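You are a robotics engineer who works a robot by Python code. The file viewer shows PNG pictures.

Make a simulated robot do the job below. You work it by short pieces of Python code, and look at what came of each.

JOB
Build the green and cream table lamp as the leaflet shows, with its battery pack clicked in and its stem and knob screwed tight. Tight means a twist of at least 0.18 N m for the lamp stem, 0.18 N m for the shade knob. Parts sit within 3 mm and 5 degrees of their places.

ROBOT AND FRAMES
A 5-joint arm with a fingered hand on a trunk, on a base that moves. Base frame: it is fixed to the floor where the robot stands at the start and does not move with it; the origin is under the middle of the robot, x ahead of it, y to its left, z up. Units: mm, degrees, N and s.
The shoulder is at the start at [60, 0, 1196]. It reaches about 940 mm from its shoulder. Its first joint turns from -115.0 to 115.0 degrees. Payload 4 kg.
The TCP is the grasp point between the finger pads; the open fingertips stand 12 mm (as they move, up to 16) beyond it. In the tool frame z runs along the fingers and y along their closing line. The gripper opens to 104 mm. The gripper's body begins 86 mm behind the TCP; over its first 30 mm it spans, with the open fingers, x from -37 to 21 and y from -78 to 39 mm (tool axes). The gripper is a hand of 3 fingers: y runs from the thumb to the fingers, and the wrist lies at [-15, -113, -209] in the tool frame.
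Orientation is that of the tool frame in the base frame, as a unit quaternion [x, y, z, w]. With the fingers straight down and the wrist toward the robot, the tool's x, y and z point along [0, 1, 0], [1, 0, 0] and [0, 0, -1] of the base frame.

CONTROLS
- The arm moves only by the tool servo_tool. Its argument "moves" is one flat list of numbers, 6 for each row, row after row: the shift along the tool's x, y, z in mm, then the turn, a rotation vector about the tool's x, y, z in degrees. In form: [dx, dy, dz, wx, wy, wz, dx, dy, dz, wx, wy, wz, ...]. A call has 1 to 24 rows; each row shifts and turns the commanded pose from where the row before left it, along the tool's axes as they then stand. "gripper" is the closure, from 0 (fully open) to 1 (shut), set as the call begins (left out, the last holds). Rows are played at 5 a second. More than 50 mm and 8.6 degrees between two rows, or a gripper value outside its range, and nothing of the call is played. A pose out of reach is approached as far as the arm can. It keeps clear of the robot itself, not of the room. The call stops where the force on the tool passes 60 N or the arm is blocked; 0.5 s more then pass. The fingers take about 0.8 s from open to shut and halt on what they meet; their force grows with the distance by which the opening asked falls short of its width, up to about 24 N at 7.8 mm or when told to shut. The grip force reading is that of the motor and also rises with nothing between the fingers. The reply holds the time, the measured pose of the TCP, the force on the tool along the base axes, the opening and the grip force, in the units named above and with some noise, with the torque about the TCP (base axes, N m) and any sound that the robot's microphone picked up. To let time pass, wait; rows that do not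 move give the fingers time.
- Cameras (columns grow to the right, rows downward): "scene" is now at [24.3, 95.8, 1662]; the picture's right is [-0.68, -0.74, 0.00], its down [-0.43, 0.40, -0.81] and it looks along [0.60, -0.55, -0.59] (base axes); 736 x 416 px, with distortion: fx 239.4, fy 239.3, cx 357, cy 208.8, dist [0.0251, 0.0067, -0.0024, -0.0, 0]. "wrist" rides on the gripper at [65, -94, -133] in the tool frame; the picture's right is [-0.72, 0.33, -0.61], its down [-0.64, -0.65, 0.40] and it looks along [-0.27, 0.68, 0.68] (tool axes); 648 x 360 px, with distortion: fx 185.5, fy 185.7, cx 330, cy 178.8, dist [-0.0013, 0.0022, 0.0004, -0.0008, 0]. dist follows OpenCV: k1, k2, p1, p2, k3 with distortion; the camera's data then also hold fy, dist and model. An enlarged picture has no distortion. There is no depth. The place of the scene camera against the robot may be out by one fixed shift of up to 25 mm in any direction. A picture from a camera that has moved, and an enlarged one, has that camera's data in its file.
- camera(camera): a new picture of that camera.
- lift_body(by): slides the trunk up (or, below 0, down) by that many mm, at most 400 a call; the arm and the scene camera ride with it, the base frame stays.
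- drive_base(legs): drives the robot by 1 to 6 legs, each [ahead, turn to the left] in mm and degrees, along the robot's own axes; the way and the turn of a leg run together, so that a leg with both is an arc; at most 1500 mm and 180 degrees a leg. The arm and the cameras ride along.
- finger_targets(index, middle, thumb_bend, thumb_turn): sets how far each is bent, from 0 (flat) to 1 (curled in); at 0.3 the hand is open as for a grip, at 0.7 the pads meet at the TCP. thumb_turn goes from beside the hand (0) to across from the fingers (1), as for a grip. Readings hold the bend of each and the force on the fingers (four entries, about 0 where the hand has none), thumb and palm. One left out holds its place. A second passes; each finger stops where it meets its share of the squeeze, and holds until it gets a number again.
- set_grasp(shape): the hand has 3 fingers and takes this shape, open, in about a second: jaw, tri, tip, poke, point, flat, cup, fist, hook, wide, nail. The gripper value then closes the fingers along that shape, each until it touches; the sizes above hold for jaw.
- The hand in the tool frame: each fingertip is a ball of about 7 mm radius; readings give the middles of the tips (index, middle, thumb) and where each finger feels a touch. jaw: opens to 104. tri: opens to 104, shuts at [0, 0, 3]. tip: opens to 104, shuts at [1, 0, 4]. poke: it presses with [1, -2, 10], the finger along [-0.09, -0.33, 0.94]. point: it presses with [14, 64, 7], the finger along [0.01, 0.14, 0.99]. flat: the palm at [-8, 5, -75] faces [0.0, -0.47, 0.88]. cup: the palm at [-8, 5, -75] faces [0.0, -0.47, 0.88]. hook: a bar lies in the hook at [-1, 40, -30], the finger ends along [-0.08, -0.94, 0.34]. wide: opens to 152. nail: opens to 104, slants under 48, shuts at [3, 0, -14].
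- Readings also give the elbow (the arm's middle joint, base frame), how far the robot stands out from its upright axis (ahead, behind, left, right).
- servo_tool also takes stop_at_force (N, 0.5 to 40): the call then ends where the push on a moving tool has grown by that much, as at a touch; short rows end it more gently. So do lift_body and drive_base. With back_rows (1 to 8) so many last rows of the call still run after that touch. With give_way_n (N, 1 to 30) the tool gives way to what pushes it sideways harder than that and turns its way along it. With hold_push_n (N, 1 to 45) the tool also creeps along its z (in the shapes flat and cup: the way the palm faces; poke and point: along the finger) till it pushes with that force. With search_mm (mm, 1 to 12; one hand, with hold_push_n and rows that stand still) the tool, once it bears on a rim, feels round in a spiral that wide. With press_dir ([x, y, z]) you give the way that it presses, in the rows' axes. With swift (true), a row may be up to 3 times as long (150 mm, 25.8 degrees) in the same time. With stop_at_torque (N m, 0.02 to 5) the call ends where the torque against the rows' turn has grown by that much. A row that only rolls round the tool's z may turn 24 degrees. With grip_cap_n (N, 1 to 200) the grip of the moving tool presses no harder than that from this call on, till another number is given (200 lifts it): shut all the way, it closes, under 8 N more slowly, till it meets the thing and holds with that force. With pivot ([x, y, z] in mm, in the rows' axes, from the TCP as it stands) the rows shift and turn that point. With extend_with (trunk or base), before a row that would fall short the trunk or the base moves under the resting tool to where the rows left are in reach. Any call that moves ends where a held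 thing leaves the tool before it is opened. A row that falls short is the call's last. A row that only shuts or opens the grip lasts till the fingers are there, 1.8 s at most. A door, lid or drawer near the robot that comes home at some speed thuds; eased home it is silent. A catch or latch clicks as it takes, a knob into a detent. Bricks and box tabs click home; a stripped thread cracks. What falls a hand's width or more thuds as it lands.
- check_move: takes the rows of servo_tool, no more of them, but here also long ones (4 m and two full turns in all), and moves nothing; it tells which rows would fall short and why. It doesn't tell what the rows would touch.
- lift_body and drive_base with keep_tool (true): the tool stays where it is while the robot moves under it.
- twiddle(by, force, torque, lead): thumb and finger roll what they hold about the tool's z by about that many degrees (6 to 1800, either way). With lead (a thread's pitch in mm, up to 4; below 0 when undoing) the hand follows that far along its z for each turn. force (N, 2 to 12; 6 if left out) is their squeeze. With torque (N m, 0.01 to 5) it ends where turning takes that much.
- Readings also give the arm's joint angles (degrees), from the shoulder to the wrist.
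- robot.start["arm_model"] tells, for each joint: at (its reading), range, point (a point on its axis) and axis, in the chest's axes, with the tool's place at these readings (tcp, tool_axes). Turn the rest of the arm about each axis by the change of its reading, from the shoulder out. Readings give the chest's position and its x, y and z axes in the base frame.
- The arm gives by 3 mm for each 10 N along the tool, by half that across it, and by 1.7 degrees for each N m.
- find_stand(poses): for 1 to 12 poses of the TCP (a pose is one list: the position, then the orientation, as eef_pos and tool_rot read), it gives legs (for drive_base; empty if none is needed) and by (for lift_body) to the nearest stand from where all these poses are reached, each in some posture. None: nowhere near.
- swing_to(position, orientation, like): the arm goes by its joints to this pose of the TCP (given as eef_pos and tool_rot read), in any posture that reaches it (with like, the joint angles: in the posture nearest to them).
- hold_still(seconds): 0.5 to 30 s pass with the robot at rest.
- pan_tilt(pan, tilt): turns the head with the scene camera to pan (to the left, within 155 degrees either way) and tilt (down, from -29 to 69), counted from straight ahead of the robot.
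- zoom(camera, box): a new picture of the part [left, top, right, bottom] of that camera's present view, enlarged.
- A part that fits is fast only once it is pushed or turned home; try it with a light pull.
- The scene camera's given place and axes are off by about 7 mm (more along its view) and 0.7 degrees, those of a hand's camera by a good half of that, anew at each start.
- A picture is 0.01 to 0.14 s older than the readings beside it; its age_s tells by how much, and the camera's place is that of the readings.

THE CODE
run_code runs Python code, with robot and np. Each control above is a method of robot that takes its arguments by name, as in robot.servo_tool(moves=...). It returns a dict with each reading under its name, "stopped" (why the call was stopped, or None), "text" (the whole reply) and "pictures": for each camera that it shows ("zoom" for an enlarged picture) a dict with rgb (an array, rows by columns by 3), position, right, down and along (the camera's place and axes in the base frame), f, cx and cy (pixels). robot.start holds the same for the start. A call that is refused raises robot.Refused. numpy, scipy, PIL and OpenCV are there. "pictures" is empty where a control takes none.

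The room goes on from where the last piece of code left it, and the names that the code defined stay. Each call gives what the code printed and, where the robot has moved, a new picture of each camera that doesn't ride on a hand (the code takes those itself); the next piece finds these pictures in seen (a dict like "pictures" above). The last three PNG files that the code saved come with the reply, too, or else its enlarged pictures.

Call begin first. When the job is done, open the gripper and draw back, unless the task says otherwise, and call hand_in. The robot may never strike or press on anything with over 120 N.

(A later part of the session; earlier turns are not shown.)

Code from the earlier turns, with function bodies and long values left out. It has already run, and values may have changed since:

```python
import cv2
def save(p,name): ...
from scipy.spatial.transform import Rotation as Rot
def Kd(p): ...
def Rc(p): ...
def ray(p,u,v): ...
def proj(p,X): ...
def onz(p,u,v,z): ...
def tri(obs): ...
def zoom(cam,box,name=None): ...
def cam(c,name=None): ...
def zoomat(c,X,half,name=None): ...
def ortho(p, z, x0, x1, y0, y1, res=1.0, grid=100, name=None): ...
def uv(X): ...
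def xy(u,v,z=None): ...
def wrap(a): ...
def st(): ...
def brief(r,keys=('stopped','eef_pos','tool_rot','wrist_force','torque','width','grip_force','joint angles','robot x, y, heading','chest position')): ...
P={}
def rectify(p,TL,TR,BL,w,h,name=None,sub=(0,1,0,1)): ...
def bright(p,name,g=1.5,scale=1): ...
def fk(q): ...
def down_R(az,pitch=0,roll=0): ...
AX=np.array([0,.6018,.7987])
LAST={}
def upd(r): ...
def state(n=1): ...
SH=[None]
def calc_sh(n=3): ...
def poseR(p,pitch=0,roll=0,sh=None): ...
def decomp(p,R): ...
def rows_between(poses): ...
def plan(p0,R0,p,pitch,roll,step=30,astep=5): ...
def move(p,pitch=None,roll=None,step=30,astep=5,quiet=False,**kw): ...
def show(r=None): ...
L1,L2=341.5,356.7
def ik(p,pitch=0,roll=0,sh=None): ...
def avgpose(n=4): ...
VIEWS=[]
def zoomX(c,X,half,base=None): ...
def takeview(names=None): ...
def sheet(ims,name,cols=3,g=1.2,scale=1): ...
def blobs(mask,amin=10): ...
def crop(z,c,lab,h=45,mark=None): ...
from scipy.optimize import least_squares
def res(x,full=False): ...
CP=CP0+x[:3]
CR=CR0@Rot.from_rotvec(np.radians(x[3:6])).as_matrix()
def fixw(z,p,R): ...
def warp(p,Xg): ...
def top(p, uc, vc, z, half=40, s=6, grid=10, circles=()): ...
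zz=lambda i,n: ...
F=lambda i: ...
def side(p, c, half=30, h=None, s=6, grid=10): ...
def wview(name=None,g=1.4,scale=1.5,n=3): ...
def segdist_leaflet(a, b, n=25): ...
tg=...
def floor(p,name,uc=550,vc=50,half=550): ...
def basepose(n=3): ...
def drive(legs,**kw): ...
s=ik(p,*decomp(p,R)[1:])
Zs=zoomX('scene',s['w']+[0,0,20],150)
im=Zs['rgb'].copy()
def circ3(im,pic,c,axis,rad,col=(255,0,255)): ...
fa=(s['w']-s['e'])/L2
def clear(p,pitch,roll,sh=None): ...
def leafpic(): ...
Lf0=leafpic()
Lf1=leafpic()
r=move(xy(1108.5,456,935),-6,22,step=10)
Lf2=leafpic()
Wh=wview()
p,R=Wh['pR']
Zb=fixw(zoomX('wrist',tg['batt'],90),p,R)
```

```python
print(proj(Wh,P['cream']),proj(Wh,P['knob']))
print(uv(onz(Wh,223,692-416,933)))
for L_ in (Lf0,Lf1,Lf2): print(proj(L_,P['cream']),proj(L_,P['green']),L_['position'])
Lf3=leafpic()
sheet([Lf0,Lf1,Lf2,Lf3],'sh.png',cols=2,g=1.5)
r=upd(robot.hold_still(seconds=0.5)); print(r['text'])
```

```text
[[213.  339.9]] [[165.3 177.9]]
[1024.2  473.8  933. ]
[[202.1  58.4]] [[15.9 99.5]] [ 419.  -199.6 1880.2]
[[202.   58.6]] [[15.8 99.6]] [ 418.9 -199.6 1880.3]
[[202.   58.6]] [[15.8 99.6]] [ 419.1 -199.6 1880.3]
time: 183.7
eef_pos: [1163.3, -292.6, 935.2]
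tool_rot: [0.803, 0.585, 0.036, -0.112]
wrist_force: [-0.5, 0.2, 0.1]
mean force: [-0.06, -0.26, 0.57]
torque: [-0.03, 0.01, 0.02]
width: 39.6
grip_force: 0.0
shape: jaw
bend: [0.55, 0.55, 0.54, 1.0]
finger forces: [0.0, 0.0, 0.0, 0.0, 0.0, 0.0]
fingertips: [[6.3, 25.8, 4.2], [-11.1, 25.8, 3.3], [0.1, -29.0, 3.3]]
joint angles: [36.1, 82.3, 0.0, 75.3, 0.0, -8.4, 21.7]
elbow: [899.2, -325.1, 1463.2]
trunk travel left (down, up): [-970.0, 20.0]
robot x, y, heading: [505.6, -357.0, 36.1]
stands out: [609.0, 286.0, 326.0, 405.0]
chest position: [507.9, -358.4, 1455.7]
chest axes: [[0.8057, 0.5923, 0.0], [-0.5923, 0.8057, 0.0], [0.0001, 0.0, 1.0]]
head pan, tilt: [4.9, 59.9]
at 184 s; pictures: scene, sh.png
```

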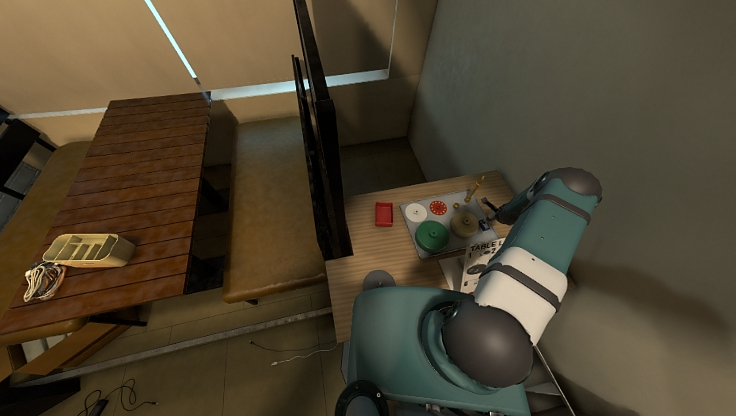

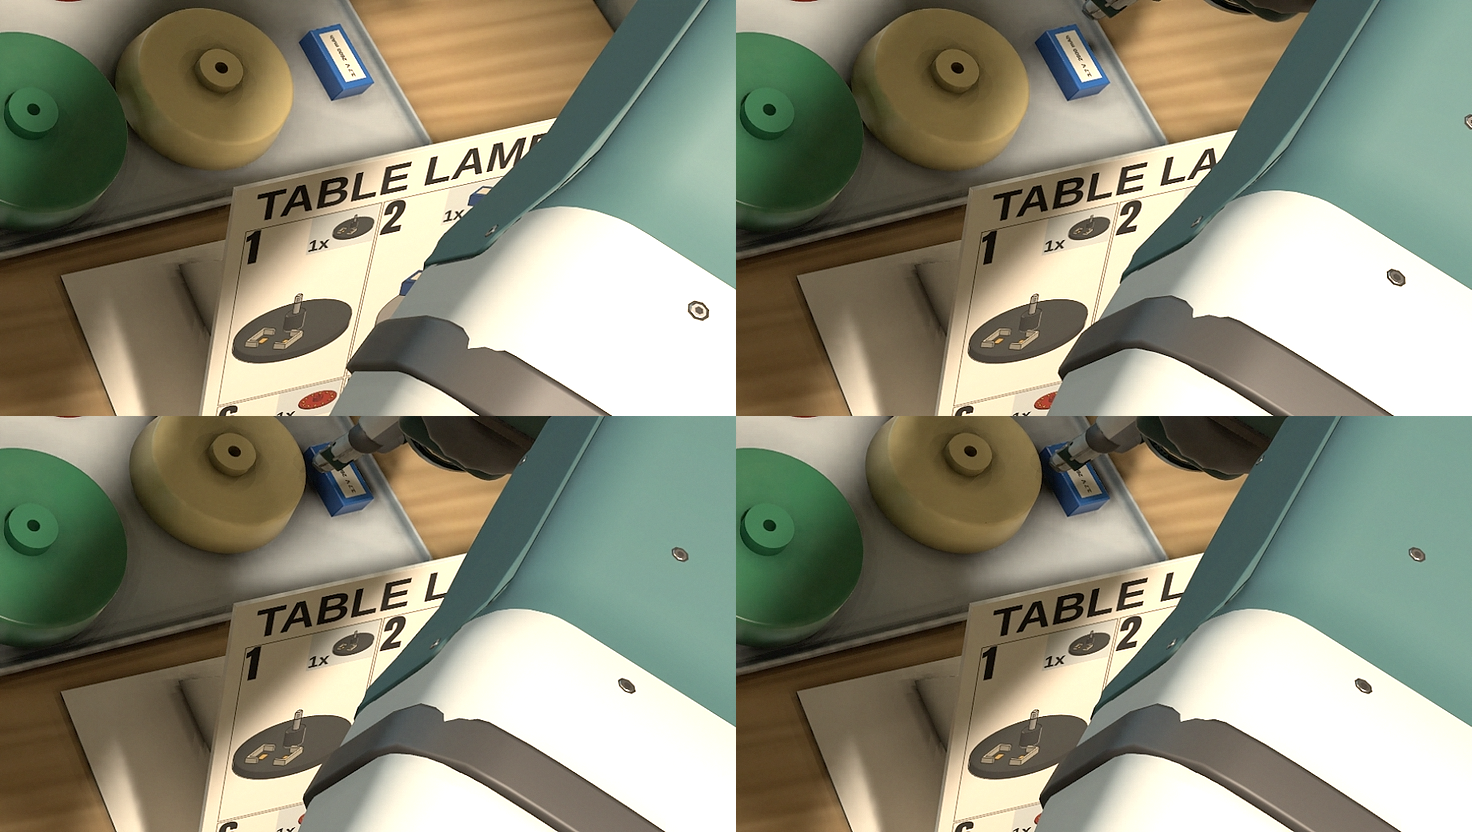

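```python
Wh=wview(); p,R=Wh['pR']
Zb=fixw(zoomX('wrist',xy(1075,455,905),130),p,R)
c=uv(onz(Wh,223,692-416,933)); P['cream']=xy(*c)
sheet([top(Zb,1080,455,907,55,5,circles=[(c[0],c[1],55)]),top(Zb,1080,455,921,55,5,circles=[(c[0],c[1],50)]),top(VIEWS[1]['z']['cream'],1002.6,448.5,886,70,4,circles=[(1002.6,448.5,55)])],'sh.png',g=1.8)
```

```text
at 185 s; pictures: scene, sh.png
```

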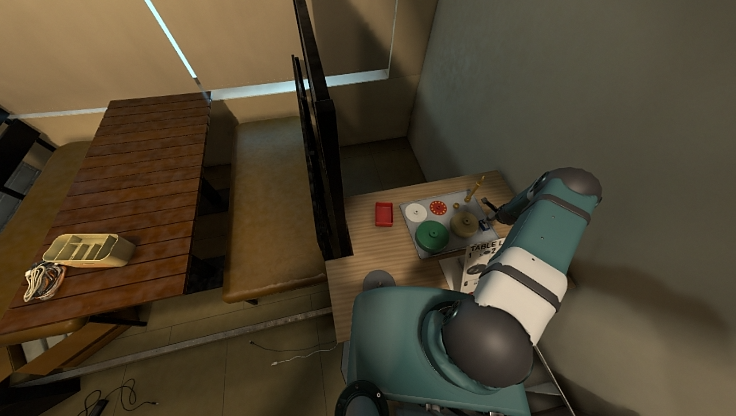

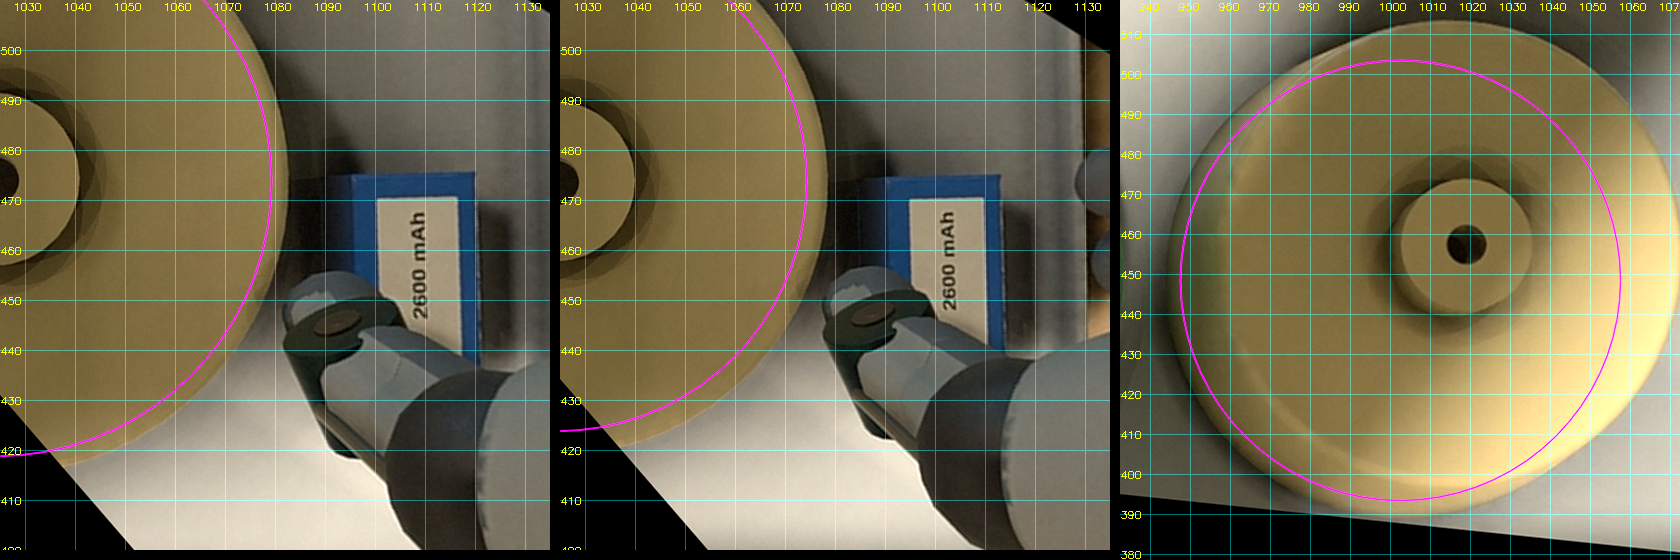

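```python
r=move(xy(1111.5,451,922),-6,22,step=8,gripper=0.68,stop_at_force=3)
def tips(r=None):
    r=r or LAST; R=Rot.from_quat(r['tool_rot']).as_matrix()
    return np.array([uv(np.array(r['eef_pos'])+R@t) for t in r['fingertips']])
print(tips())
La=leafpic(); Wh=wview(); p,R=Wh['pR']; Za=fixw(zoomX('wrist',xy(1105,455,905),70),p,R)
if not r['stopped']:
    r=move(xy(1111.5,451,908),-6,22,step=4,stop_at_force=2.5)
    print(tips())
Lb=leafpic(); Wh=wview(); p,R=Wh['pR']; Zb=fixw(zoomX('wrist',xy(1105,455,905),70),p,R)
sheet([La,Lb,Za,Zb],'sh.png',cols=2,g=1.7)
```

```text
t=186.8 stop=None xyz=[1161.4 -297.5  920.2] uv=[1110.6  451.7] az/pitch/roll=[-0.1 -6.  22.1] F=[0.3, 0.4, -0.7] T=[0.01, -0.02, 0.02] w=32.8 g=0.2 q=[36.6, 84.5, 0.0, 73.8, 0.0, -9.4, 21.8] {"joints allow a turn about the tool's z of": [0.0, 0.0]}
[[1129.1  465.1  914.4]
 [1135.6  449.2  910.7]
 [1088.8  444.2  919.8]]
t=190.1 stop=None xyz=[1162.8 -300.8  909.3] uv=[1113.6  449.9] az/pitch/roll=[-0.4 -5.9 21.7] F=[-0.8, 0.9, 0.2] T=[0.03, -0.02, 0.03] w=34.1 g=0.0 q=[36.8, 86.5, 0.0, 71.5, 0.0, -9.2, 21.7] {"joints allow a turn about the tool's z of": [0.0, 0.0]}
[[1133.2  463.4  903. ]
 [1138.7  447.4  899.9]
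 [1090.1  442.5  909.7]]
at 192 s; pictures: scene, sh.png
```

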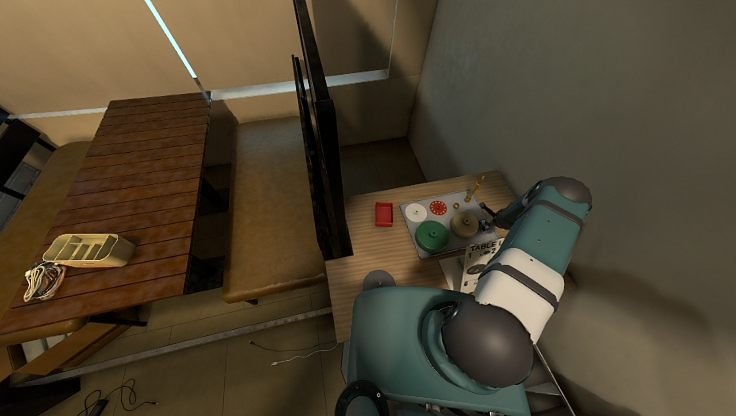

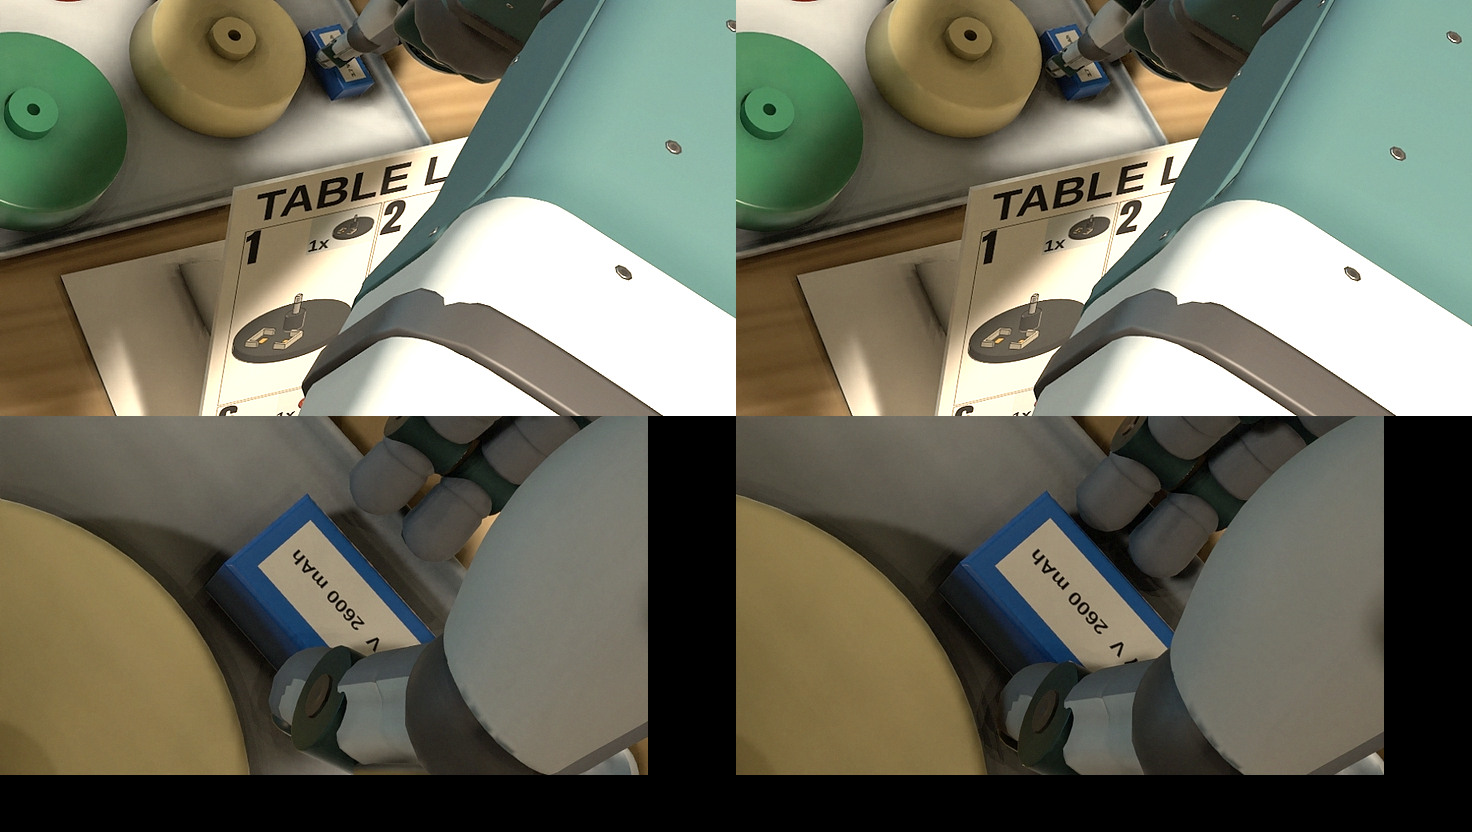

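```python
def move(p,pitch=None,roll=None,step=30,astep=5,quiet=False,n=1,hold=0,**kw):
    p0,R0=state(n)
    rows=plan(p0,R0,p,pitch,roll,step,astep)+[[0]*6]*hold
    for i in range(0,len(rows),24):
        r=upd(robot.servo_tool(moves=[float(x) for row in rows[i:i+24] for x in row],**kw))
        if r['stopped']: break
    if not quiet: show(r)
    return r
def show(r=None):
    r=r or LAST
    p=np.array(r['eef_pos']); R=Rot.from_quat(r['tool_rot']).as_matrix()
    extra={k:v for k,v in r.items() if k not in robot.start and k!='pictures' and not k.startswith('joints allow')}
    print(f"t={r['time']} stop={r['stopped']} uvz={uv(p)} az/p/r={np.array(decomp(p,R))} F={r['wrist_force']} T={r['torque']} w={r['width']} g={r['grip_force']} ff={r['finger forces']}",extra if extra else '')
def grip(g,rows=3,**kw):
    r=upd(robot.servo_tool(moves=[0.]*6*rows,gripper=g,**kw)); show(r); return r
def where(n=4):
    p,R=state(n); print('avg uvz',uv(p),'az/p/r',np.array(decomp(p,R)),'Fmean',LAST.get('mean force')); return p,R
r=move(xy(1110.5,451.5,906),-6,22,step=3,n=4,stop_at_force=2.5)
r=move(xy(1110.5,451.5,902),-6,22,step=2,n=4,stop_at_force=2.0); where(); print(tips())
r=grip(1.0,8,grip_cap_n=8); print(r['text'])
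Lb=leafpic(); Wh=wview(); p,R=Wh['pR']; Zb=fixw(zoomX('wrist',xy(1105,455,905),70),p,R)
sheet([Lb,Zb],'sh.png',cols=2,g=1.7)
```

```text
t=194.6 stop=None uvz=[1109.8  450.4  904.3] az/p/r=[-0.2 -6.1 22.1] F=[-1.2, -0.5, 1.5] T=[-0.05, -0.06, 0.03] w=33.8 g=0.1 ff=[0.0, 1.4, 0.0, 0.1, 0.0, 0.1] {'touch': [None, [-13.2, 33.3, 4.8], None]}
t=197.6 stop=stopped in row 2: the force on the tool changed by as much as was asked; the commanded pose now lies on the row's line, as far along as the tool got uvz=[1109.4  452.3  905.1] az/p/r=[-0.  -6.  22.2] F=[-1.3, 1.1, 3.1] T=[-0.03, -0.06, 0.02] w=34.2 g=0.0 ff=[0.1, 2.6, 0.0, 0.1, 0.0, 0.1] {'touch': [None, [-13.8, 32.1, 5.1], None], 'stopped in row 2': "the force on the tool changed by as much as was asked; the commanded pose now lies on the row's line, as far along as the tool got"}
avg uvz [1109.6  451.9  905.2] az/p/r [-0.1 -6.  22.3] Fmean [-0.84, 0.84, 2.37]
[[1129.4  465.3  899. ]
 [1134.   449.7  896.6]
 [1086.3  444.5  905.8]]
t=201.8 stop=None uvz=[1109.7  452.3  904.6] az/p/r=[-0.1 -6.1 22.4] F=[-0.2, 0.1, 0.3] T=[0.0, -0.06, -0.02] w=21.2 g=8.0 ff=[4.6, 2.4, 0.1, 0.0, 6.9, 0.0] {'mean force': [-0.13, 0.11, 0.58], 'touch': [[7.6, 13.9, 4.4], [-10.0, 10.0, 5.2], [-2.3, -14.4, 3.2]]}
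time: 201.8
eef_pos: [1161.1, -296.5, 904.6]
tool_rot: [0.807, 0.578, 0.04, -0.113]
wrist_force: [-0.2, 0.1, 0.3]
mean force: [-0.13, 0.11, 0.58]
torque: [0.0, -0.06, -0.02]
width: 21.2
grip_force: 8.0
shape: jaw
bend: [0.61, 0.64, 0.61, 1.0]
finger forces: [4.6, 2.4, 0.1, 0.0, 6.9, 0.0]
fingertips: [[5.9, 18.4, 4.2], [-10.3, 16.4, 3.8], [0.2, -19.9, 3.4]]
touch: [[7.6, 13.9, 4.4], [-10.0, 10.0, 5.2], [-2.3, -14.4, 3.2]]
joint angles: [36.5, 87.0, 0.0, 71.1, 0.0, -9.0, 22.1]
elbow: [898.1, -326.1, 1434.3]
joints allow a turn about the tool's z of: [0.0, 0.0]
trunk travel left (down, up): [-969.0, 21.0]
robot x, y, heading: [505.6, -357.0, 36.1]
stands out: [600.0, 286.0, 326.0, 404.0]
chest position: [506.6, -357.8, 1455.8]
chest axes: [[0.8057, 0.5923, 0.0], [-0.5923, 0.8057, 0.0], [0.0, 0.0, 1.0]]
head pan, tilt: [4.9, 59.9]
at 203 s; pictures: scene, sh.png
```

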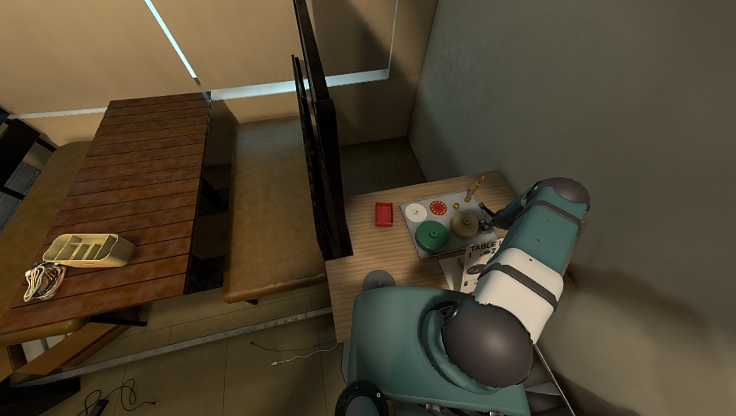

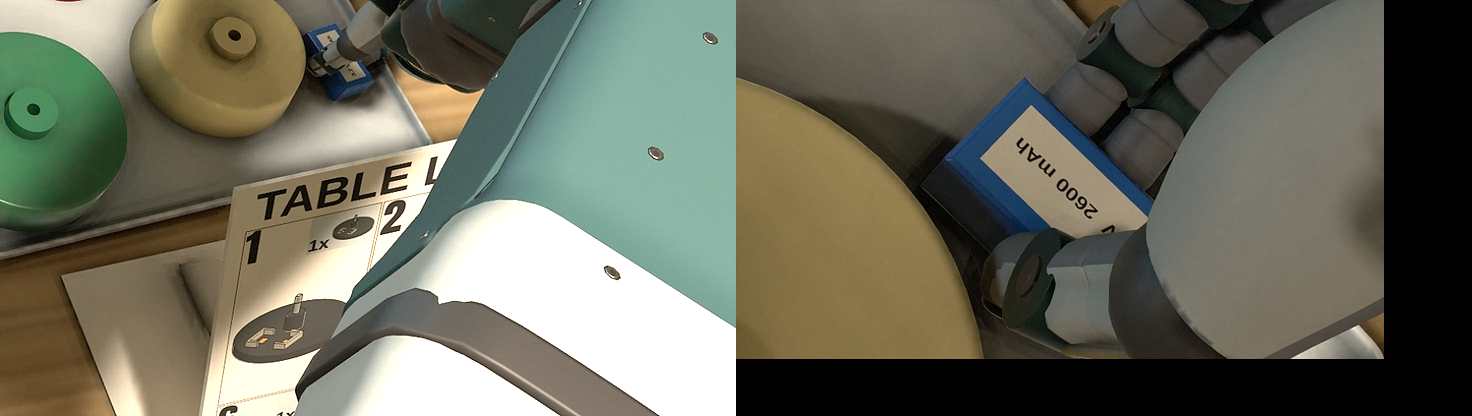

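```python
r=grip(0.73,4)
print(tips())
r=move(xy(1108,452,901),-6,22,step=2,n=4,stop_at_force=2.0); where(); print(tips())
r=grip(1.0,8,grip_cap_n=10); print(tips())
Lb=leafpic(); Wh=wview(); p,R=Wh['pR']; Zb=fixw(zoomX('wrist',xy(1105,455,905),70),p,R)
sheet([Lb,Zb],'sh.png',cols=2,g=1.7)
```

```text
t=204.8 stop=None uvz=[1109.6  452.2  904.4] az/p/r=[-0.1 -6.1 22.4] F=[-0.6, -0.7, 0.0] T=[0.02, -0.01, -0.01] w=27.4 g=0.0 ff=[0.0, 0.0, 0.0, 0.0, 0.0, 0.0] {'mean force': [-0.13, -0.01, 0.36]}
[[1127.   464.8  899.2]
 [1131.5  449.1  895.9]
 [1088.   445.1  903.9]]
t=208.0 stop=stopped in row 2: the force on the tool changed by as much as was asked; the commanded pose now lies on the row's line, as far along as the tool got uvz=[1109.6  451.7  903.1] az/p/r=[-0.1 -6.  21.9] F=[0.0, 0.2, 1.1] T=[0.0, -0.01, -0.02] w=27.5 g=0.1 ff=[0.1, 1.5, 0.0, 0.0, 0.0, 0.0] {'touch': [None, [-12.6, 34.9, 2.2], None], 'stopped in row 2': "the force on the tool changed by as much as was asked; the commanded pose now lies on the row's line, as far along as the tool got"}
avg uvz [1109.7  451.6  903.3] az/p/r [-0.2 -5.9 21.9] Fmean [-1.01, 0.37, 1.81]
[[1127.1  464.3  898.3]
 [1131.7  448.6  895. ]
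 [1088.2  444.3  902.7]]
t=212.0 stop=None uvz=[1109.8  452.   902.9] az/p/r=[-0.1 -6.  21.9] F=[0.1, -0.2, -0.5] T=[0.02, -0.02, 0.02] w=20.2 g=9.6 ff=[7.0, 3.1, 0.0, 0.0, 10.0, 0.0] {'mean force': [-0.12, 0.03, 0.79], 'touch': [[6.9, 11.9, 4.1], [-10.7, 11.1, 3.7], [-0.5, -14.2, 1.4]]}
[[1123.7  463.4  897.2]
 [1127.2  448.1  894.8]
 [1091.5  446.8  903.1]]
at 214 s; pictures: scene, sh.png
```

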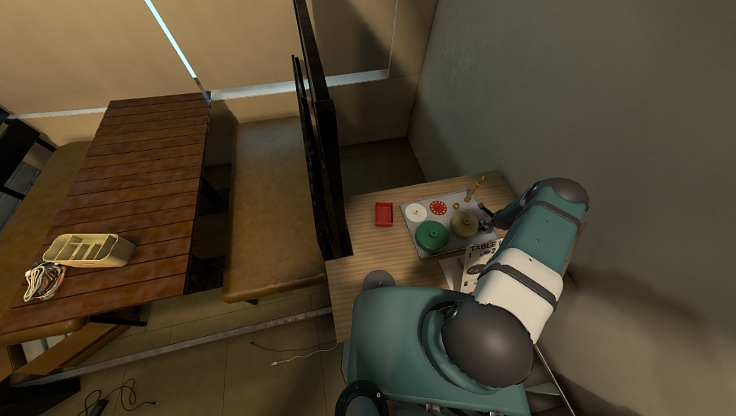

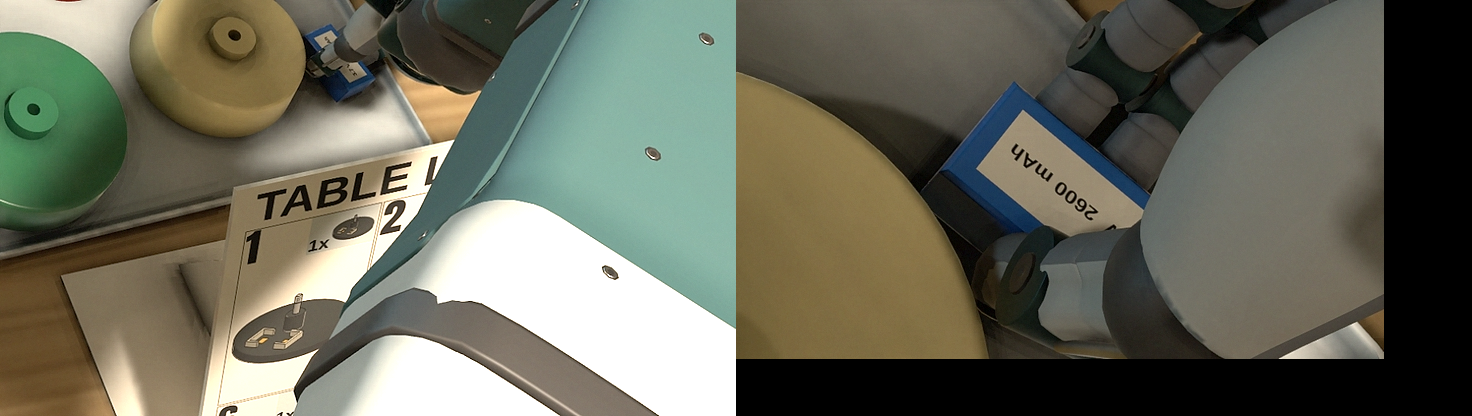

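```python
r=move(xy(1110,452,918),-6,22,step=5,n=2)
Wh=wview(); p,R=Wh['pR']; Za=fixw(zoomX('wrist',p,70),p,R)
if not r['stopped'] and r['width']>15:
    r=move(xy(1110,452,970),-6,22,step=12)
Wh=wview(); p,R=Wh['pR']; Zb=fixw(zoomX('wrist',p,70),p,R); print(LAST['mean force'])
sheet([Za,Zb,leafpic(),Wh],'sh.png',cols=2,g=1.7)
```

```text
t=215.7 stop=None uvz=[1109.8  452.5  918.6] az/p/r=[-0.1 -6.  22. ] F=[0.7, -0.3, -1.4] T=[0.0, 0.01, -0.01] w=19.0 g=9.8 ff=[7.1, 2.8, 0.1, 0.1, 9.8, 0.0] {'touch': [[7.5, 13.3, 5.1], [-9.6, 10.6, 5.2], [0.2, -13.9, 2.5]]}
t=219.1 stop=None uvz=[1110.   450.5  969.1] az/p/r=[-0.2 -6.  22. ] F=[-1.0, 0.0, -0.4] T=[-0.01, -0.01, -0.01] w=19.0 g=9.5 ff=[7.2, 2.8, 0.1, 0.0, 9.8, 0.1] {'touch': [[6.8, 12.2, 5.3], [-9.7, 10.5, 5.2], [0.9, -13.9, 2.6]]}
[-0.04, -0.03, -0.7]
at 221 s; pictures: scene, sh.png
```

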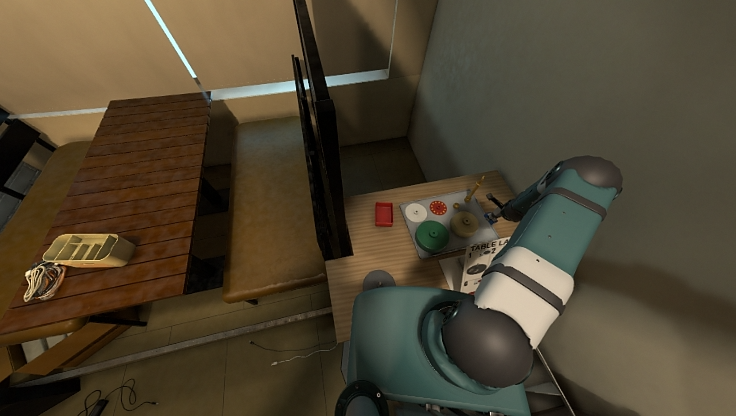

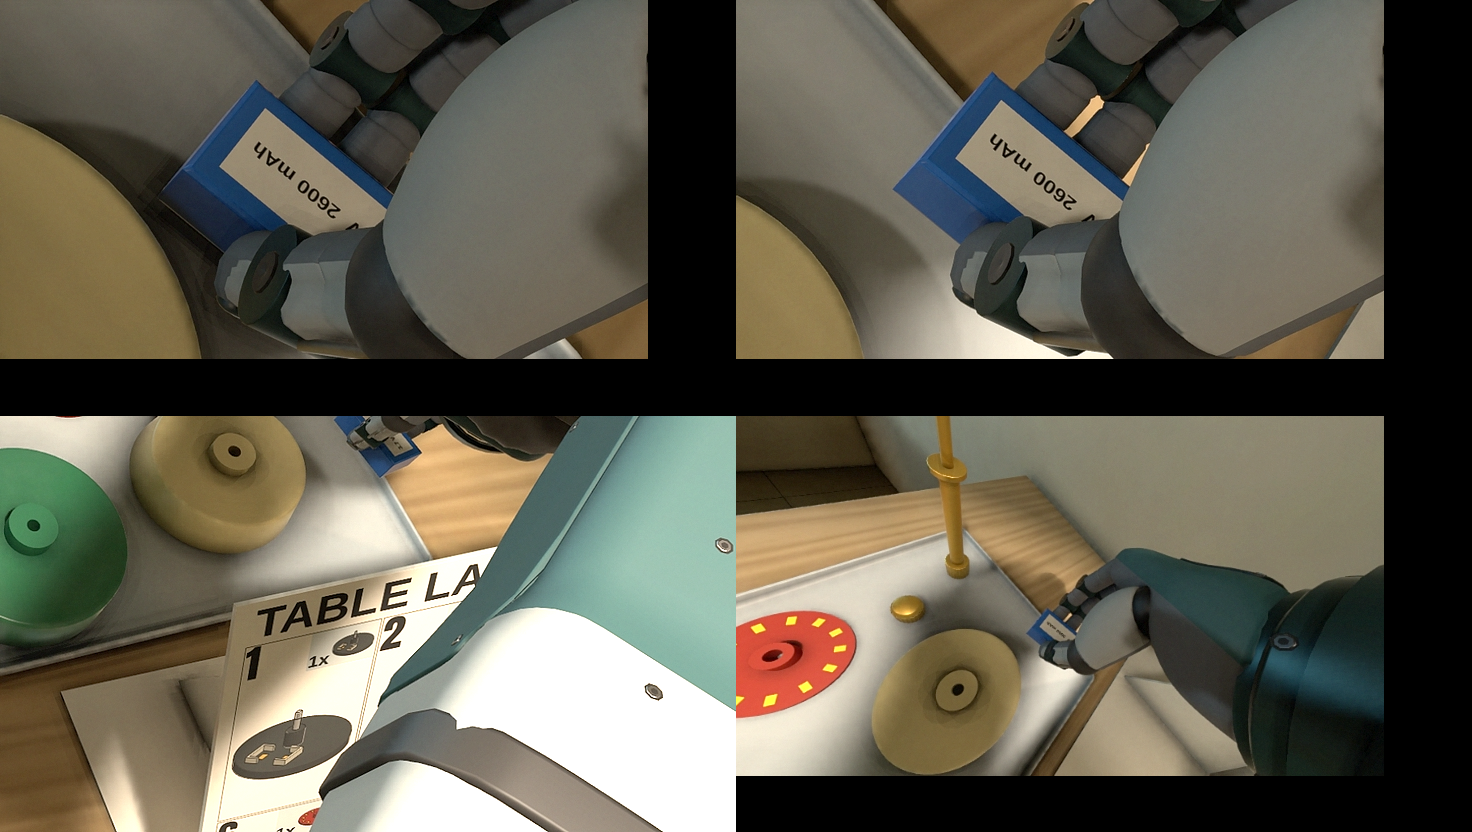

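```python
def toolpic(z,p,R):
    q=dict(z); M=CR; q['position']=CP.copy(); q['right'],q['down'],q['along']=M[:,0],M[:,1],M[:,2]; return q
BL_,BW_,BH_=50.,25.,22.
def fitbox(zt,ptsobs,lineobs,x0,prior=None):
    # box frame: origin top centre, a=long, b=width, c=up ; x=(t, rotvec deg applied on B0)
    t0,B0=x0
    def f(x):
        B=Rot.from_rotvec(np.radians(x[3:])).as_matrix()@B0; t=t0+x[:3]; out=[]
        for X,uv_ in ptsobs: out+=list(proj(zt,t+B@np.array(X,float))[0]-uv_)
        for Xa,Xb,uv_ in lineobs:
            a,b=proj(zt,[t+B@np.array(Xa,float),t+B@np.array(Xb,float)]); n=np.array([b[1]-a[1],a[0]-b[0]]); out.append((np.array(uv_)-a)@n/np.linalg.norm(n))
        return np.r_[out,x[:3]/3,x[3:]/6]
    s=least_squares(f,np.zeros(6)); x=s.x
    return t0+x[:3],Rot.from_rotvec(np.radians(x[3:])).as_matrix()@B0,s.fun.round(1),np.sqrt(np.diag(np.linalg.inv(s.jac.T@s.jac)))
def drawbox(z,t,B,im=None,col=(255,0,255)):
    im=z['rgb'].copy() if im is None else im
    cs=np.array([[a,b,c] for a in (-BL_/2,BL_/2) for b in (-BW_/2,BW_/2) for c in (0,-BH_)]); q=proj(z,t+cs@B.T)
    for i in range(8):
        for j in range(i):
            if (cs[i]!=cs[j]).sum()==1: cv2.line(im,tuple(np.round(q[i]*16).astype(int).tolist()),tuple(np.round(q[j]*16).astype(int).tolist()),col,1,cv2.LINE_AA,4)
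    return im
zt=toolpic(Zb,p,R)
B0w=np.array([[*xy(-np.sin(np.radians(13)),np.cos(np.radians(13))),0],[*xy(-np.cos(np.radians(13)),-np.sin(np.radians(13))),0],[0,0,1]]).T
x0=(R.T@(xy(1109,449,907+66)-p),R.T@B0w)
po=[((25,-12.5,0),(256,72)),((25,12.5,0),(188,147)),((25,12.5,-22),(157,189)),((20,-8.2,0),(262,101)),((20,8.2,0),(220,159))]
lo=[((25,-12.5,0),(-25,-12.5,0),(394,187)),((20,-8.2,0),(-20,-8.2,0),(387,207)),((20,8.2,0),(-20,8.2,0),(294,218)),((25,12.5,-22),(-25,12.5,-22),(222,243))]
tb,Bb,rs,sd=fitbox(zt,po,lo,x0); print(tb,Bb.round(2).tolist(),rs,sd); print('world axes (uv)',[uv(R@Bb[:,k]).round(2).tolist() for k in range(3)],uv(p+R@tb))
bright(drawbox(zt,tb,Bb),'z.png',1.6,1.5)
r=move(xy(1100,455,1230),-6,22,step=25)
r=move(xy(760,450,1230),-6,22,step=25)
```

```text
[-2.3  3.1  4.7] [[0.97, 0.15, 0.2], [0.16, -0.99, -0.06], [0.19, 0.09, -0.98]] [ 0.9  0.1 -0.9  5.4 -0.2  0.1  1.7 -0.8 -0.9 -5.3  1.6 -1.3 -0.5  1.  -0.5  1.7  2.8  0.6 -0.   0.7] [0.3 0.6 0.8 0.5 0.6 0.5]
world axes (uv) [[-0.17, 0.99, -0.02], [-0.98, -0.16, 0.07], [0.07, 0.03, 1.0]] [1112.7  450.3  963.7]
t=223.8 stop=None uvz=[1101.   454.8 1230.9] az/p/r=[ 0.6 -5.7 22.1] F=[0.1, -0.4, -1.0] T=[-0.03, -0.03, 0.02] w=19.0 g=9.9 ff=[7.1, 2.4, 0.0, 0.0, 9.7, 0.1] {'touch': [[6.9, 13.3, 5.2], [-9.3, 11.0, 6.0], [-0.3, -14.2, 3.1]]}
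t=227.5 stop=None uvz=[ 760.5  447.5 1229.8] az/p/r=[31.7 -6.1 22. ] F=[0.4, 0.7, -1.1] T=[0.01, -0.03, -0.05] w=19.0 g=9.9 ff=[7.1, 2.4, 0.1, 0.0, 9.7, 0.0] {'touch': [[6.5, 13.0, 4.5], [-10.6, 11.5, 4.5], [0.6, -12.0, 2.4]]}
at 227 s; pictures: scene, z.png
```

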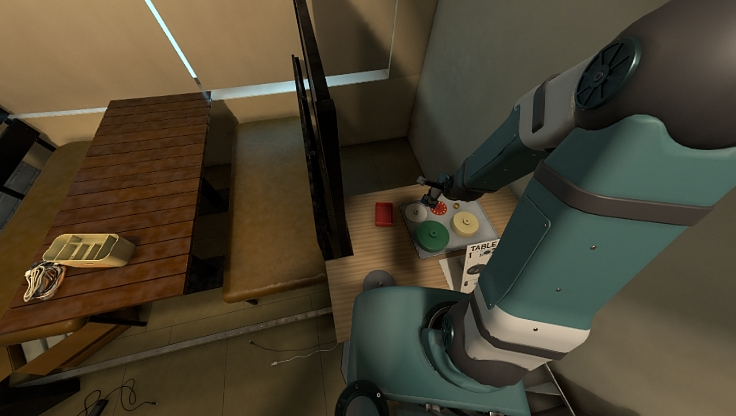

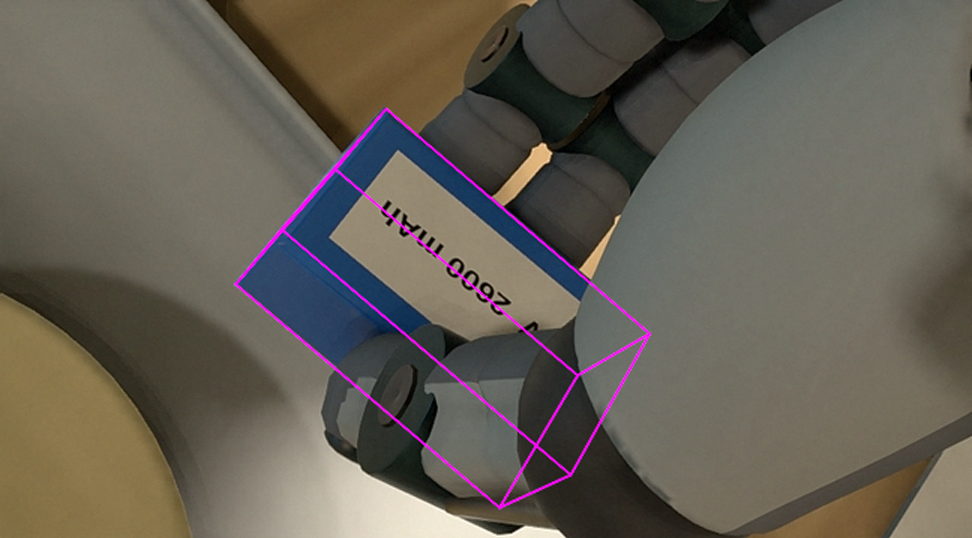

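```python
r=move(xy(900,380,1230),-6,22,step=25)
c,h=basepose()
c,h=drive([[-100,0]])
c,h=drive([[0,106-h]]); show()
c,h=drive([[-175,0]]); show()
print(ik(xy(450,225,905),-3,22), ik(xy(450,225,905),-3,22,SH[0]-[0,0,150]))
R=poseR(xy(450,225,905),-3,22); print([uv(R@Bb[:,k]).round(2).tolist() for k in range(3)])
```

```text
t=230.4 stop=None uvz=[ 899.6  380.3 1229.9] az/p/r=[ 9.6 -6.1 21.8] F=[0.1, 0.7, -1.0] T=[-0.02, -0.02, 0.0] w=20.4 g=9.8 ff=[7.3, 2.3, 0.0, 0.0, 9.6, 0.0] {'touch': [[5.8, 11.9, 3.9], [-10.4, 11.6, 4.8], [-0.7, -13.9, 3.0]]}
drive None 1.3s [ 590.5  -81.2 1455.7] 72.8 sh [ 608.3  -23.9 1455.7] {'touch': [[6.4, 11.9, 4.1], [-10.0, 11.0, 4.8], [0.0, -14.3, 1.9]]}
drive None 2.1s [ 590.5  -81.4 1455.7] 105.9 sh [ 574.1  -23.7 1455.7] {'touch': [[6.0, 12.5, 4.9], [-10.6, 10.9, 4.8], [-0.2, -13.8, 2.2]]}
t=238.3 stop=None uvz=[ 625.   378.9 1230.3] az/p/r=[42.3 -6.  21.7] F=[-0.3, -0.3, -0.6] T=[0.01, -0.03, 0.01] w=19.3 g=10.3 ff=[7.2, 1.8, 0.0, 0.1, 8.9, 0.1] {'mean force': [0.31, -0.13, -0.72], 'touch': [[7.2, 12.4, 4.1], [-9.6, 11.8, 5.5], [0.0, -13.9, 3.0]]}
drive stopped in leg 1: the robot was blocked (the scanner: something stands in the base's way); the commanded pose is now the measured one 5.8s [ 631.5 -222.8 1456.2] 106.0 sh [ 615.  -165.1 1456.2] {'touch': [[7.2, 11.4, 4.0], [-9.7, 10.9, 4.7], [-0.1, -14.1, 1.6]], 'stops so far': 1, 'stopped in leg 1': "the robot was blocked (the scanner: something stands in the base's way); the commanded pose is now the measured one"}
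t=245.7 stop=None uvz=[ 665.   238.2 1230. ] az/p/r=[42.5 -6.1 21.7] F=[-0.7, -0.8, -0.4] T=[0.0, -0.01, 0.0] w=19.2 g=10.1 ff=[7.3, 1.7, 0.0, 0.0, 8.9, 0.1] {'mean force': [-0.32, -0.26, -0.82], 'touch': [[7.5, 12.0, 4.0], [-10.3, 10.0, 5.5], [0.5, -15.1, 3.3]], 'stops so far': 1}
{'q': array([ 81.2, 109.2, -44.5]), 'e': array([ 497.4, -172.7, 1470.9]), 'w': array([ 489.2, -199.2, 1115.3]), 'R': array([[-0.8,  0.6, -0.2],
       [ 0.6,  0.8,  0.1],
       [ 0.2, -0.1, -1. ]]), 'D': np.float64(463.1371169575906), 'ok': np.True_} {'q': array([ 54.7, 128.9, -37.6]), 'e': array([ 484.8, -213.2, 1471.7]), 'w': array([ 489.2, -199.2, 1115.3]), 'R': array([[-0.8,  0.6, -0.2],
       [ 0.6,  0.8,  0.1],
       [ 0.2, -0.1, -1. ]]), 'D': np.float64(367.03379903846485), 'ok': np.True_}
[[-0.99, 0.13, 0.0], [-0.13, -0.99, 0.02], [0.01, 0.02, 1.0]]
at 246 s; pictures: scene
```

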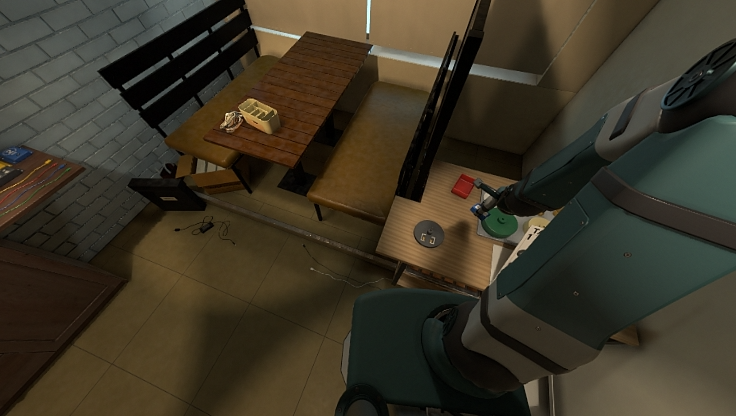

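```python
r=upd(robot.lift_body(by=-160)); basepose(); show()
r=move(xy(440,210,1040),-3,22,step=25)
r=move(xy(440,210,930),-3,22,step=20)
r=move(xy(440,210,895),-3,22,step=2,stop_at_force=2.0,n=2); where(); print(tips())
Wh=wview(); p,R=Wh['pR']; Zb=fixw(zoomX('wrist',p,70),p,R)
robot.pan_tilt(pan=5,tilt=60)
sheet([Zb,zoomX('scene',p,60)],'sh.png',cols=2,g=1.4)
```

```text
t=249.7 stop=None uvz=[ 664.6  237.9 1071.4] az/p/r=[42.3 -6.1 21.5] F=[-0.4, -0.9, 0.0] T=[-0.01, -0.03, 0.01] w=18.8 g=10.1 ff=[6.9, 2.0, 0.1, 0.0, 9.0, 0.0] {'mean force': [-0.17, 0.05, -0.44], 'touch': [[7.2, 12.3, 4.7], [-9.6, 11.3, 5.0], [0.1, -14.0, 2.5]], 'stops so far': 1}
t=253.4 stop=None uvz=[ 437.   210.7 1037.7] az/p/r=[75.  -2.9 22.2] F=[0.6, 0.5, -1.2] T=[0.01, -0.01, -0.05] w=18.6 g=10.1 ff=[7.3, 1.6, 0.0, 0.0, 9.0, 0.1] {'touch': [[6.8, 12.5, 4.0], [-9.7, 10.9, 4.4], [0.9, -14.4, 3.1]], 'stops so far': 1}
t=256.2 stop=None uvz=[442.6 209.8 930.3] az/p/r=[74.2 -2.9 21.7] F=[-0.1, -1.0, -1.1] T=[-0.01, 0.02, 0.01] w=17.9 g=9.7 ff=[7.1, 1.8, 0.0, 0.0, 8.7, 0.0] {'touch': [[6.6, 11.8, 4.3], [-10.8, 11.0, 4.9], [-0.7, -14.5, 2.9]], 'stops so far': 1}
t=261.3 stop=stopped in row 18: the force on the tool changed by as much as was asked; the commanded pose now lies on the row's line, as far along as the tool got uvz=[439.8 210.  899.6] az/p/r=[74.7 -2.9 22. ] F=[1.1, -0.1, 0.7] T=[-0.05, -0.01, 0.02] w=17.5 g=10.3 ff=[6.9, 2.4, 0.0, 0.0, 9.3, 0.0] {'touch': [[6.6, 12.2, 4.2], [-10.1, 11.2, 4.9], [0.1, -13.2, 3.6]], 'stops so far': 1, 'stopped in row 18': "the force on the tool changed by as much as was asked; the commanded pose now lies on the row's line, as far along as the tool got"}
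avg uvz [439.9 210.1 899.6] az/p/r [74.7 -2.9 22. ] Fmean [-0.1, 0.08, 1.26]
[[432.1 224.8 895.3]
 [448.6 225.8 890.7]
 [439.5 191.2 899.2]]
at 266 s; pictures: scene, sh.png
```

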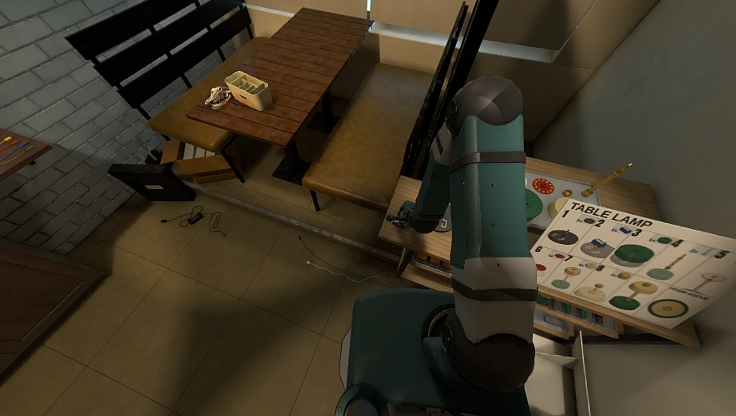

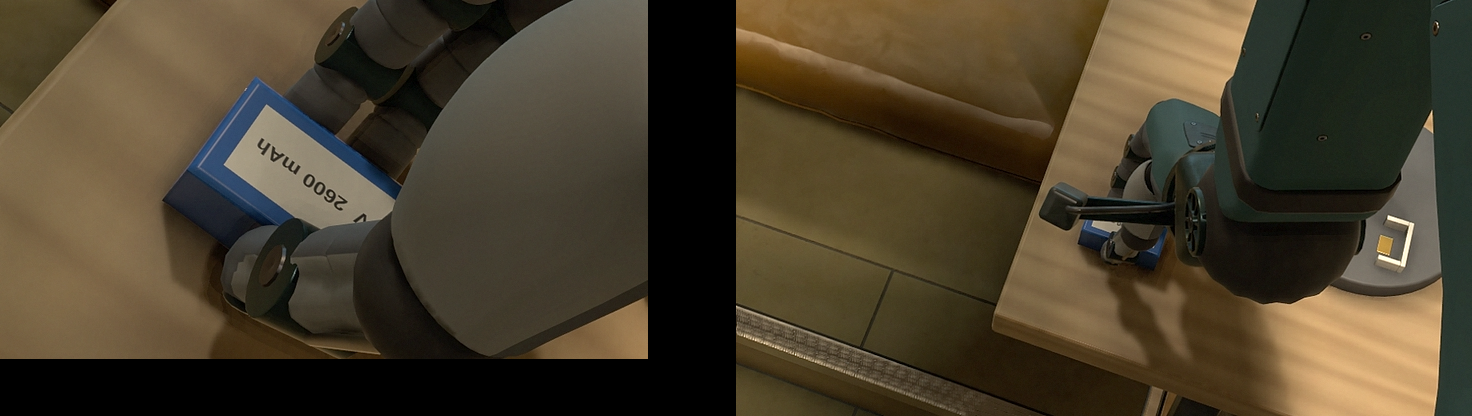

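```python
r=grip(0.6,5)
r=move(xy(440,210,960),-3,22,step=12)
r=move(xy(490,240,985),0,0,step=20,gripper=0.0)
Wh=wview(n=4); p,R=Wh['pR']; Za=fixw(zoomX('wrist',xy(440,210,900),54),p,R)
Ha=fixw(zoomX('wrist',xy(579,255,900),54),p,R)
r=move(xy(450,190,985),-15,0,step=20)
Wh=wview(n=4); p,R=Wh['pR']; Zb=fixw(zoomX('wrist',xy(440,210,900),54),p,R)
sheet([Za,Zb],'sh.png',cols=2,g=1.4)
sheet([top(Za,440,210,904,40,7),top(Zb,440,210,904,40,7)],'sh2.png',cols=2,g=1.4)
```

```text
t=267.8 stop=None uvz=[439.7 210.  899.3] az/p/r=[74.7 -2.9 22. ] F=[-0.5, 0.1, -0.4] T=[0.0, -0.02, -0.03] w=39.2 g=0.1 ff=[0.0, 0.1, 0.1, 0.0, 0.0, 0.0] {'mean force': [-0.11, -0.08, 0.25], 'stops so far': 1}
t=269.9 stop=None uvz=[441.  209.9 960.6] az/p/r=[74.4 -2.9 21.8] F=[1.3, 0.0, -0.7] T=[0.01, 0.0, -0.02] w=39.2 g=0.0 ff=[0.1, 0.1, 0.0, 0.1, 0.1, 0.0] {'stops so far': 1}
t=271.8 stop=None uvz=[489.3 239.2 985.5] az/p/r=[68.6 -0.5  0.2] F=[0.0, 1.5, 0.3] T=[-0.01, -0.03, 0.0] w=102.3 g=0.0 ff=[0.1, 0.0, 0.0, 0.1, 0.1, 0.1] {'stops so far': 1}
t=275.5 stop=None uvz=[450.4 191.4 985.7] az/p/r=[ 76.  -14.9  -0.3] F=[-0.2, 0.3, -0.8] T=[-0.01, 0.0, -0.03] w=102.0 g=0.1 ff=[0.0, 0.0, 0.1, 0.0, 0.0, 0.1] {'stops so far': 1}
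at 278 s; pictures: scene, sh.png, sh2.png
```

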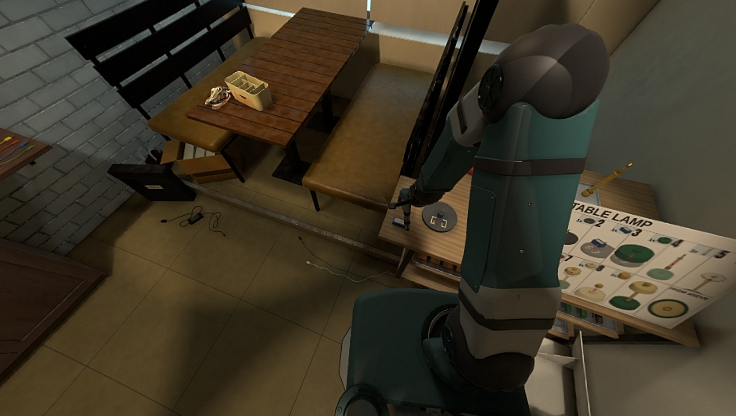

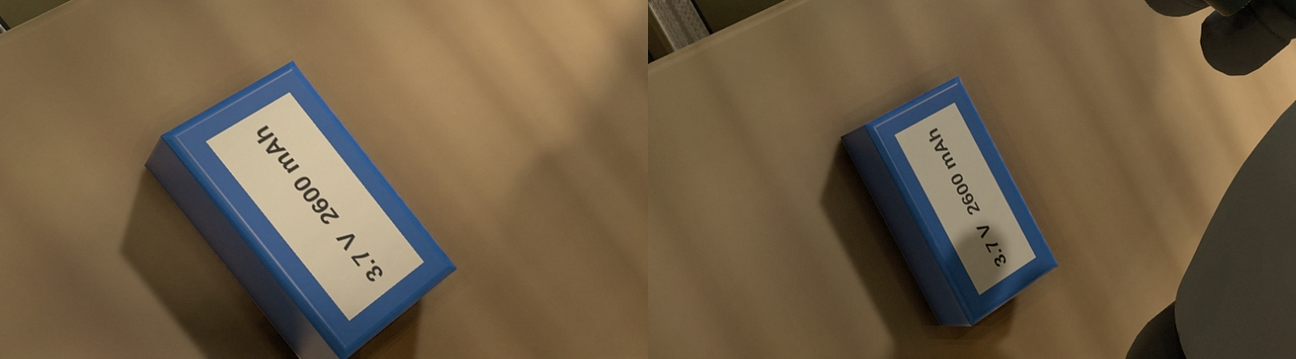

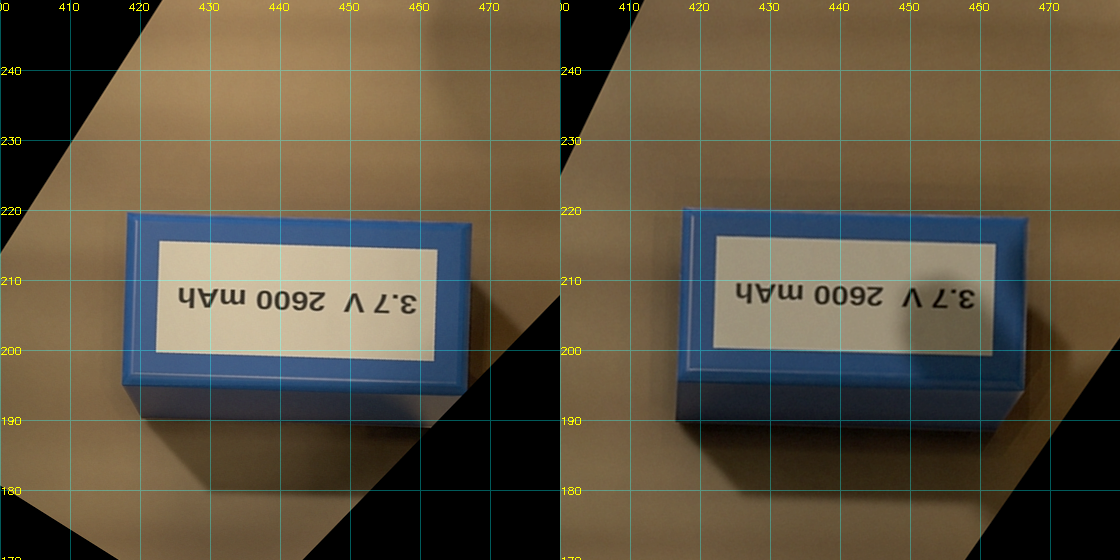

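```python
P['batt']=xy(442.2,207.3,902.7)
r=move(xy(450,210,1100),0,0,step=25)
r=move(xy(450,210,1170),0,0,step=25)
c,h=drive([[50,0]])
d=np.array([-40,12])-c[:2]; a=np.degrees(np.arctan2(d[1],d[0]))
c,h=drive([[0,a-h]])
c,h=drive([[np.linalg.norm(d),0]])
robot.pan_tilt(pan=-60,tilt=45);
```

```text
t=279.5 stop=None uvz=[ 450.7  208.7 1099.7] az/p/r=[75.   0.3 -0.3] F=[-0.8, 0.8, -0.8] T=[0.0, 0.01, 0.0] w=102.0 g=0.1 ff=[0.1, 0.0, 0.1, 0.0, 0.1, 0.0] {'stops so far': 1}
t=281.1 stop=None uvz=[ 448.9  209.2 1170.7] az/p/r=[75.2  0.1  0.4] F=[0.2, -0.8, -0.2] T=[0.03, -0.03, 0.03] w=102.0 g=0.0 ff=[0.0, 0.1, 0.0, 0.1, 0.0, 0.0] {'stops so far': 1}
drive None 1.5s [ 617.1 -173.6 1295.6] 106.0 sh [ 600.6 -115.9 1295.6] {'stops so far': 1}
drive None 3.1s [ 617.2 -173.7 1295.6] 164.5 sh [ 559.4 -157.7 1295.6] {'stops so far': 1}
drive None 4.2s [ -39.5    9.2 1296.9] 164.4 sh [ -97.2   25.4 1296.9] {'stops so far': 1}
at 296 s; pictures: scene
```

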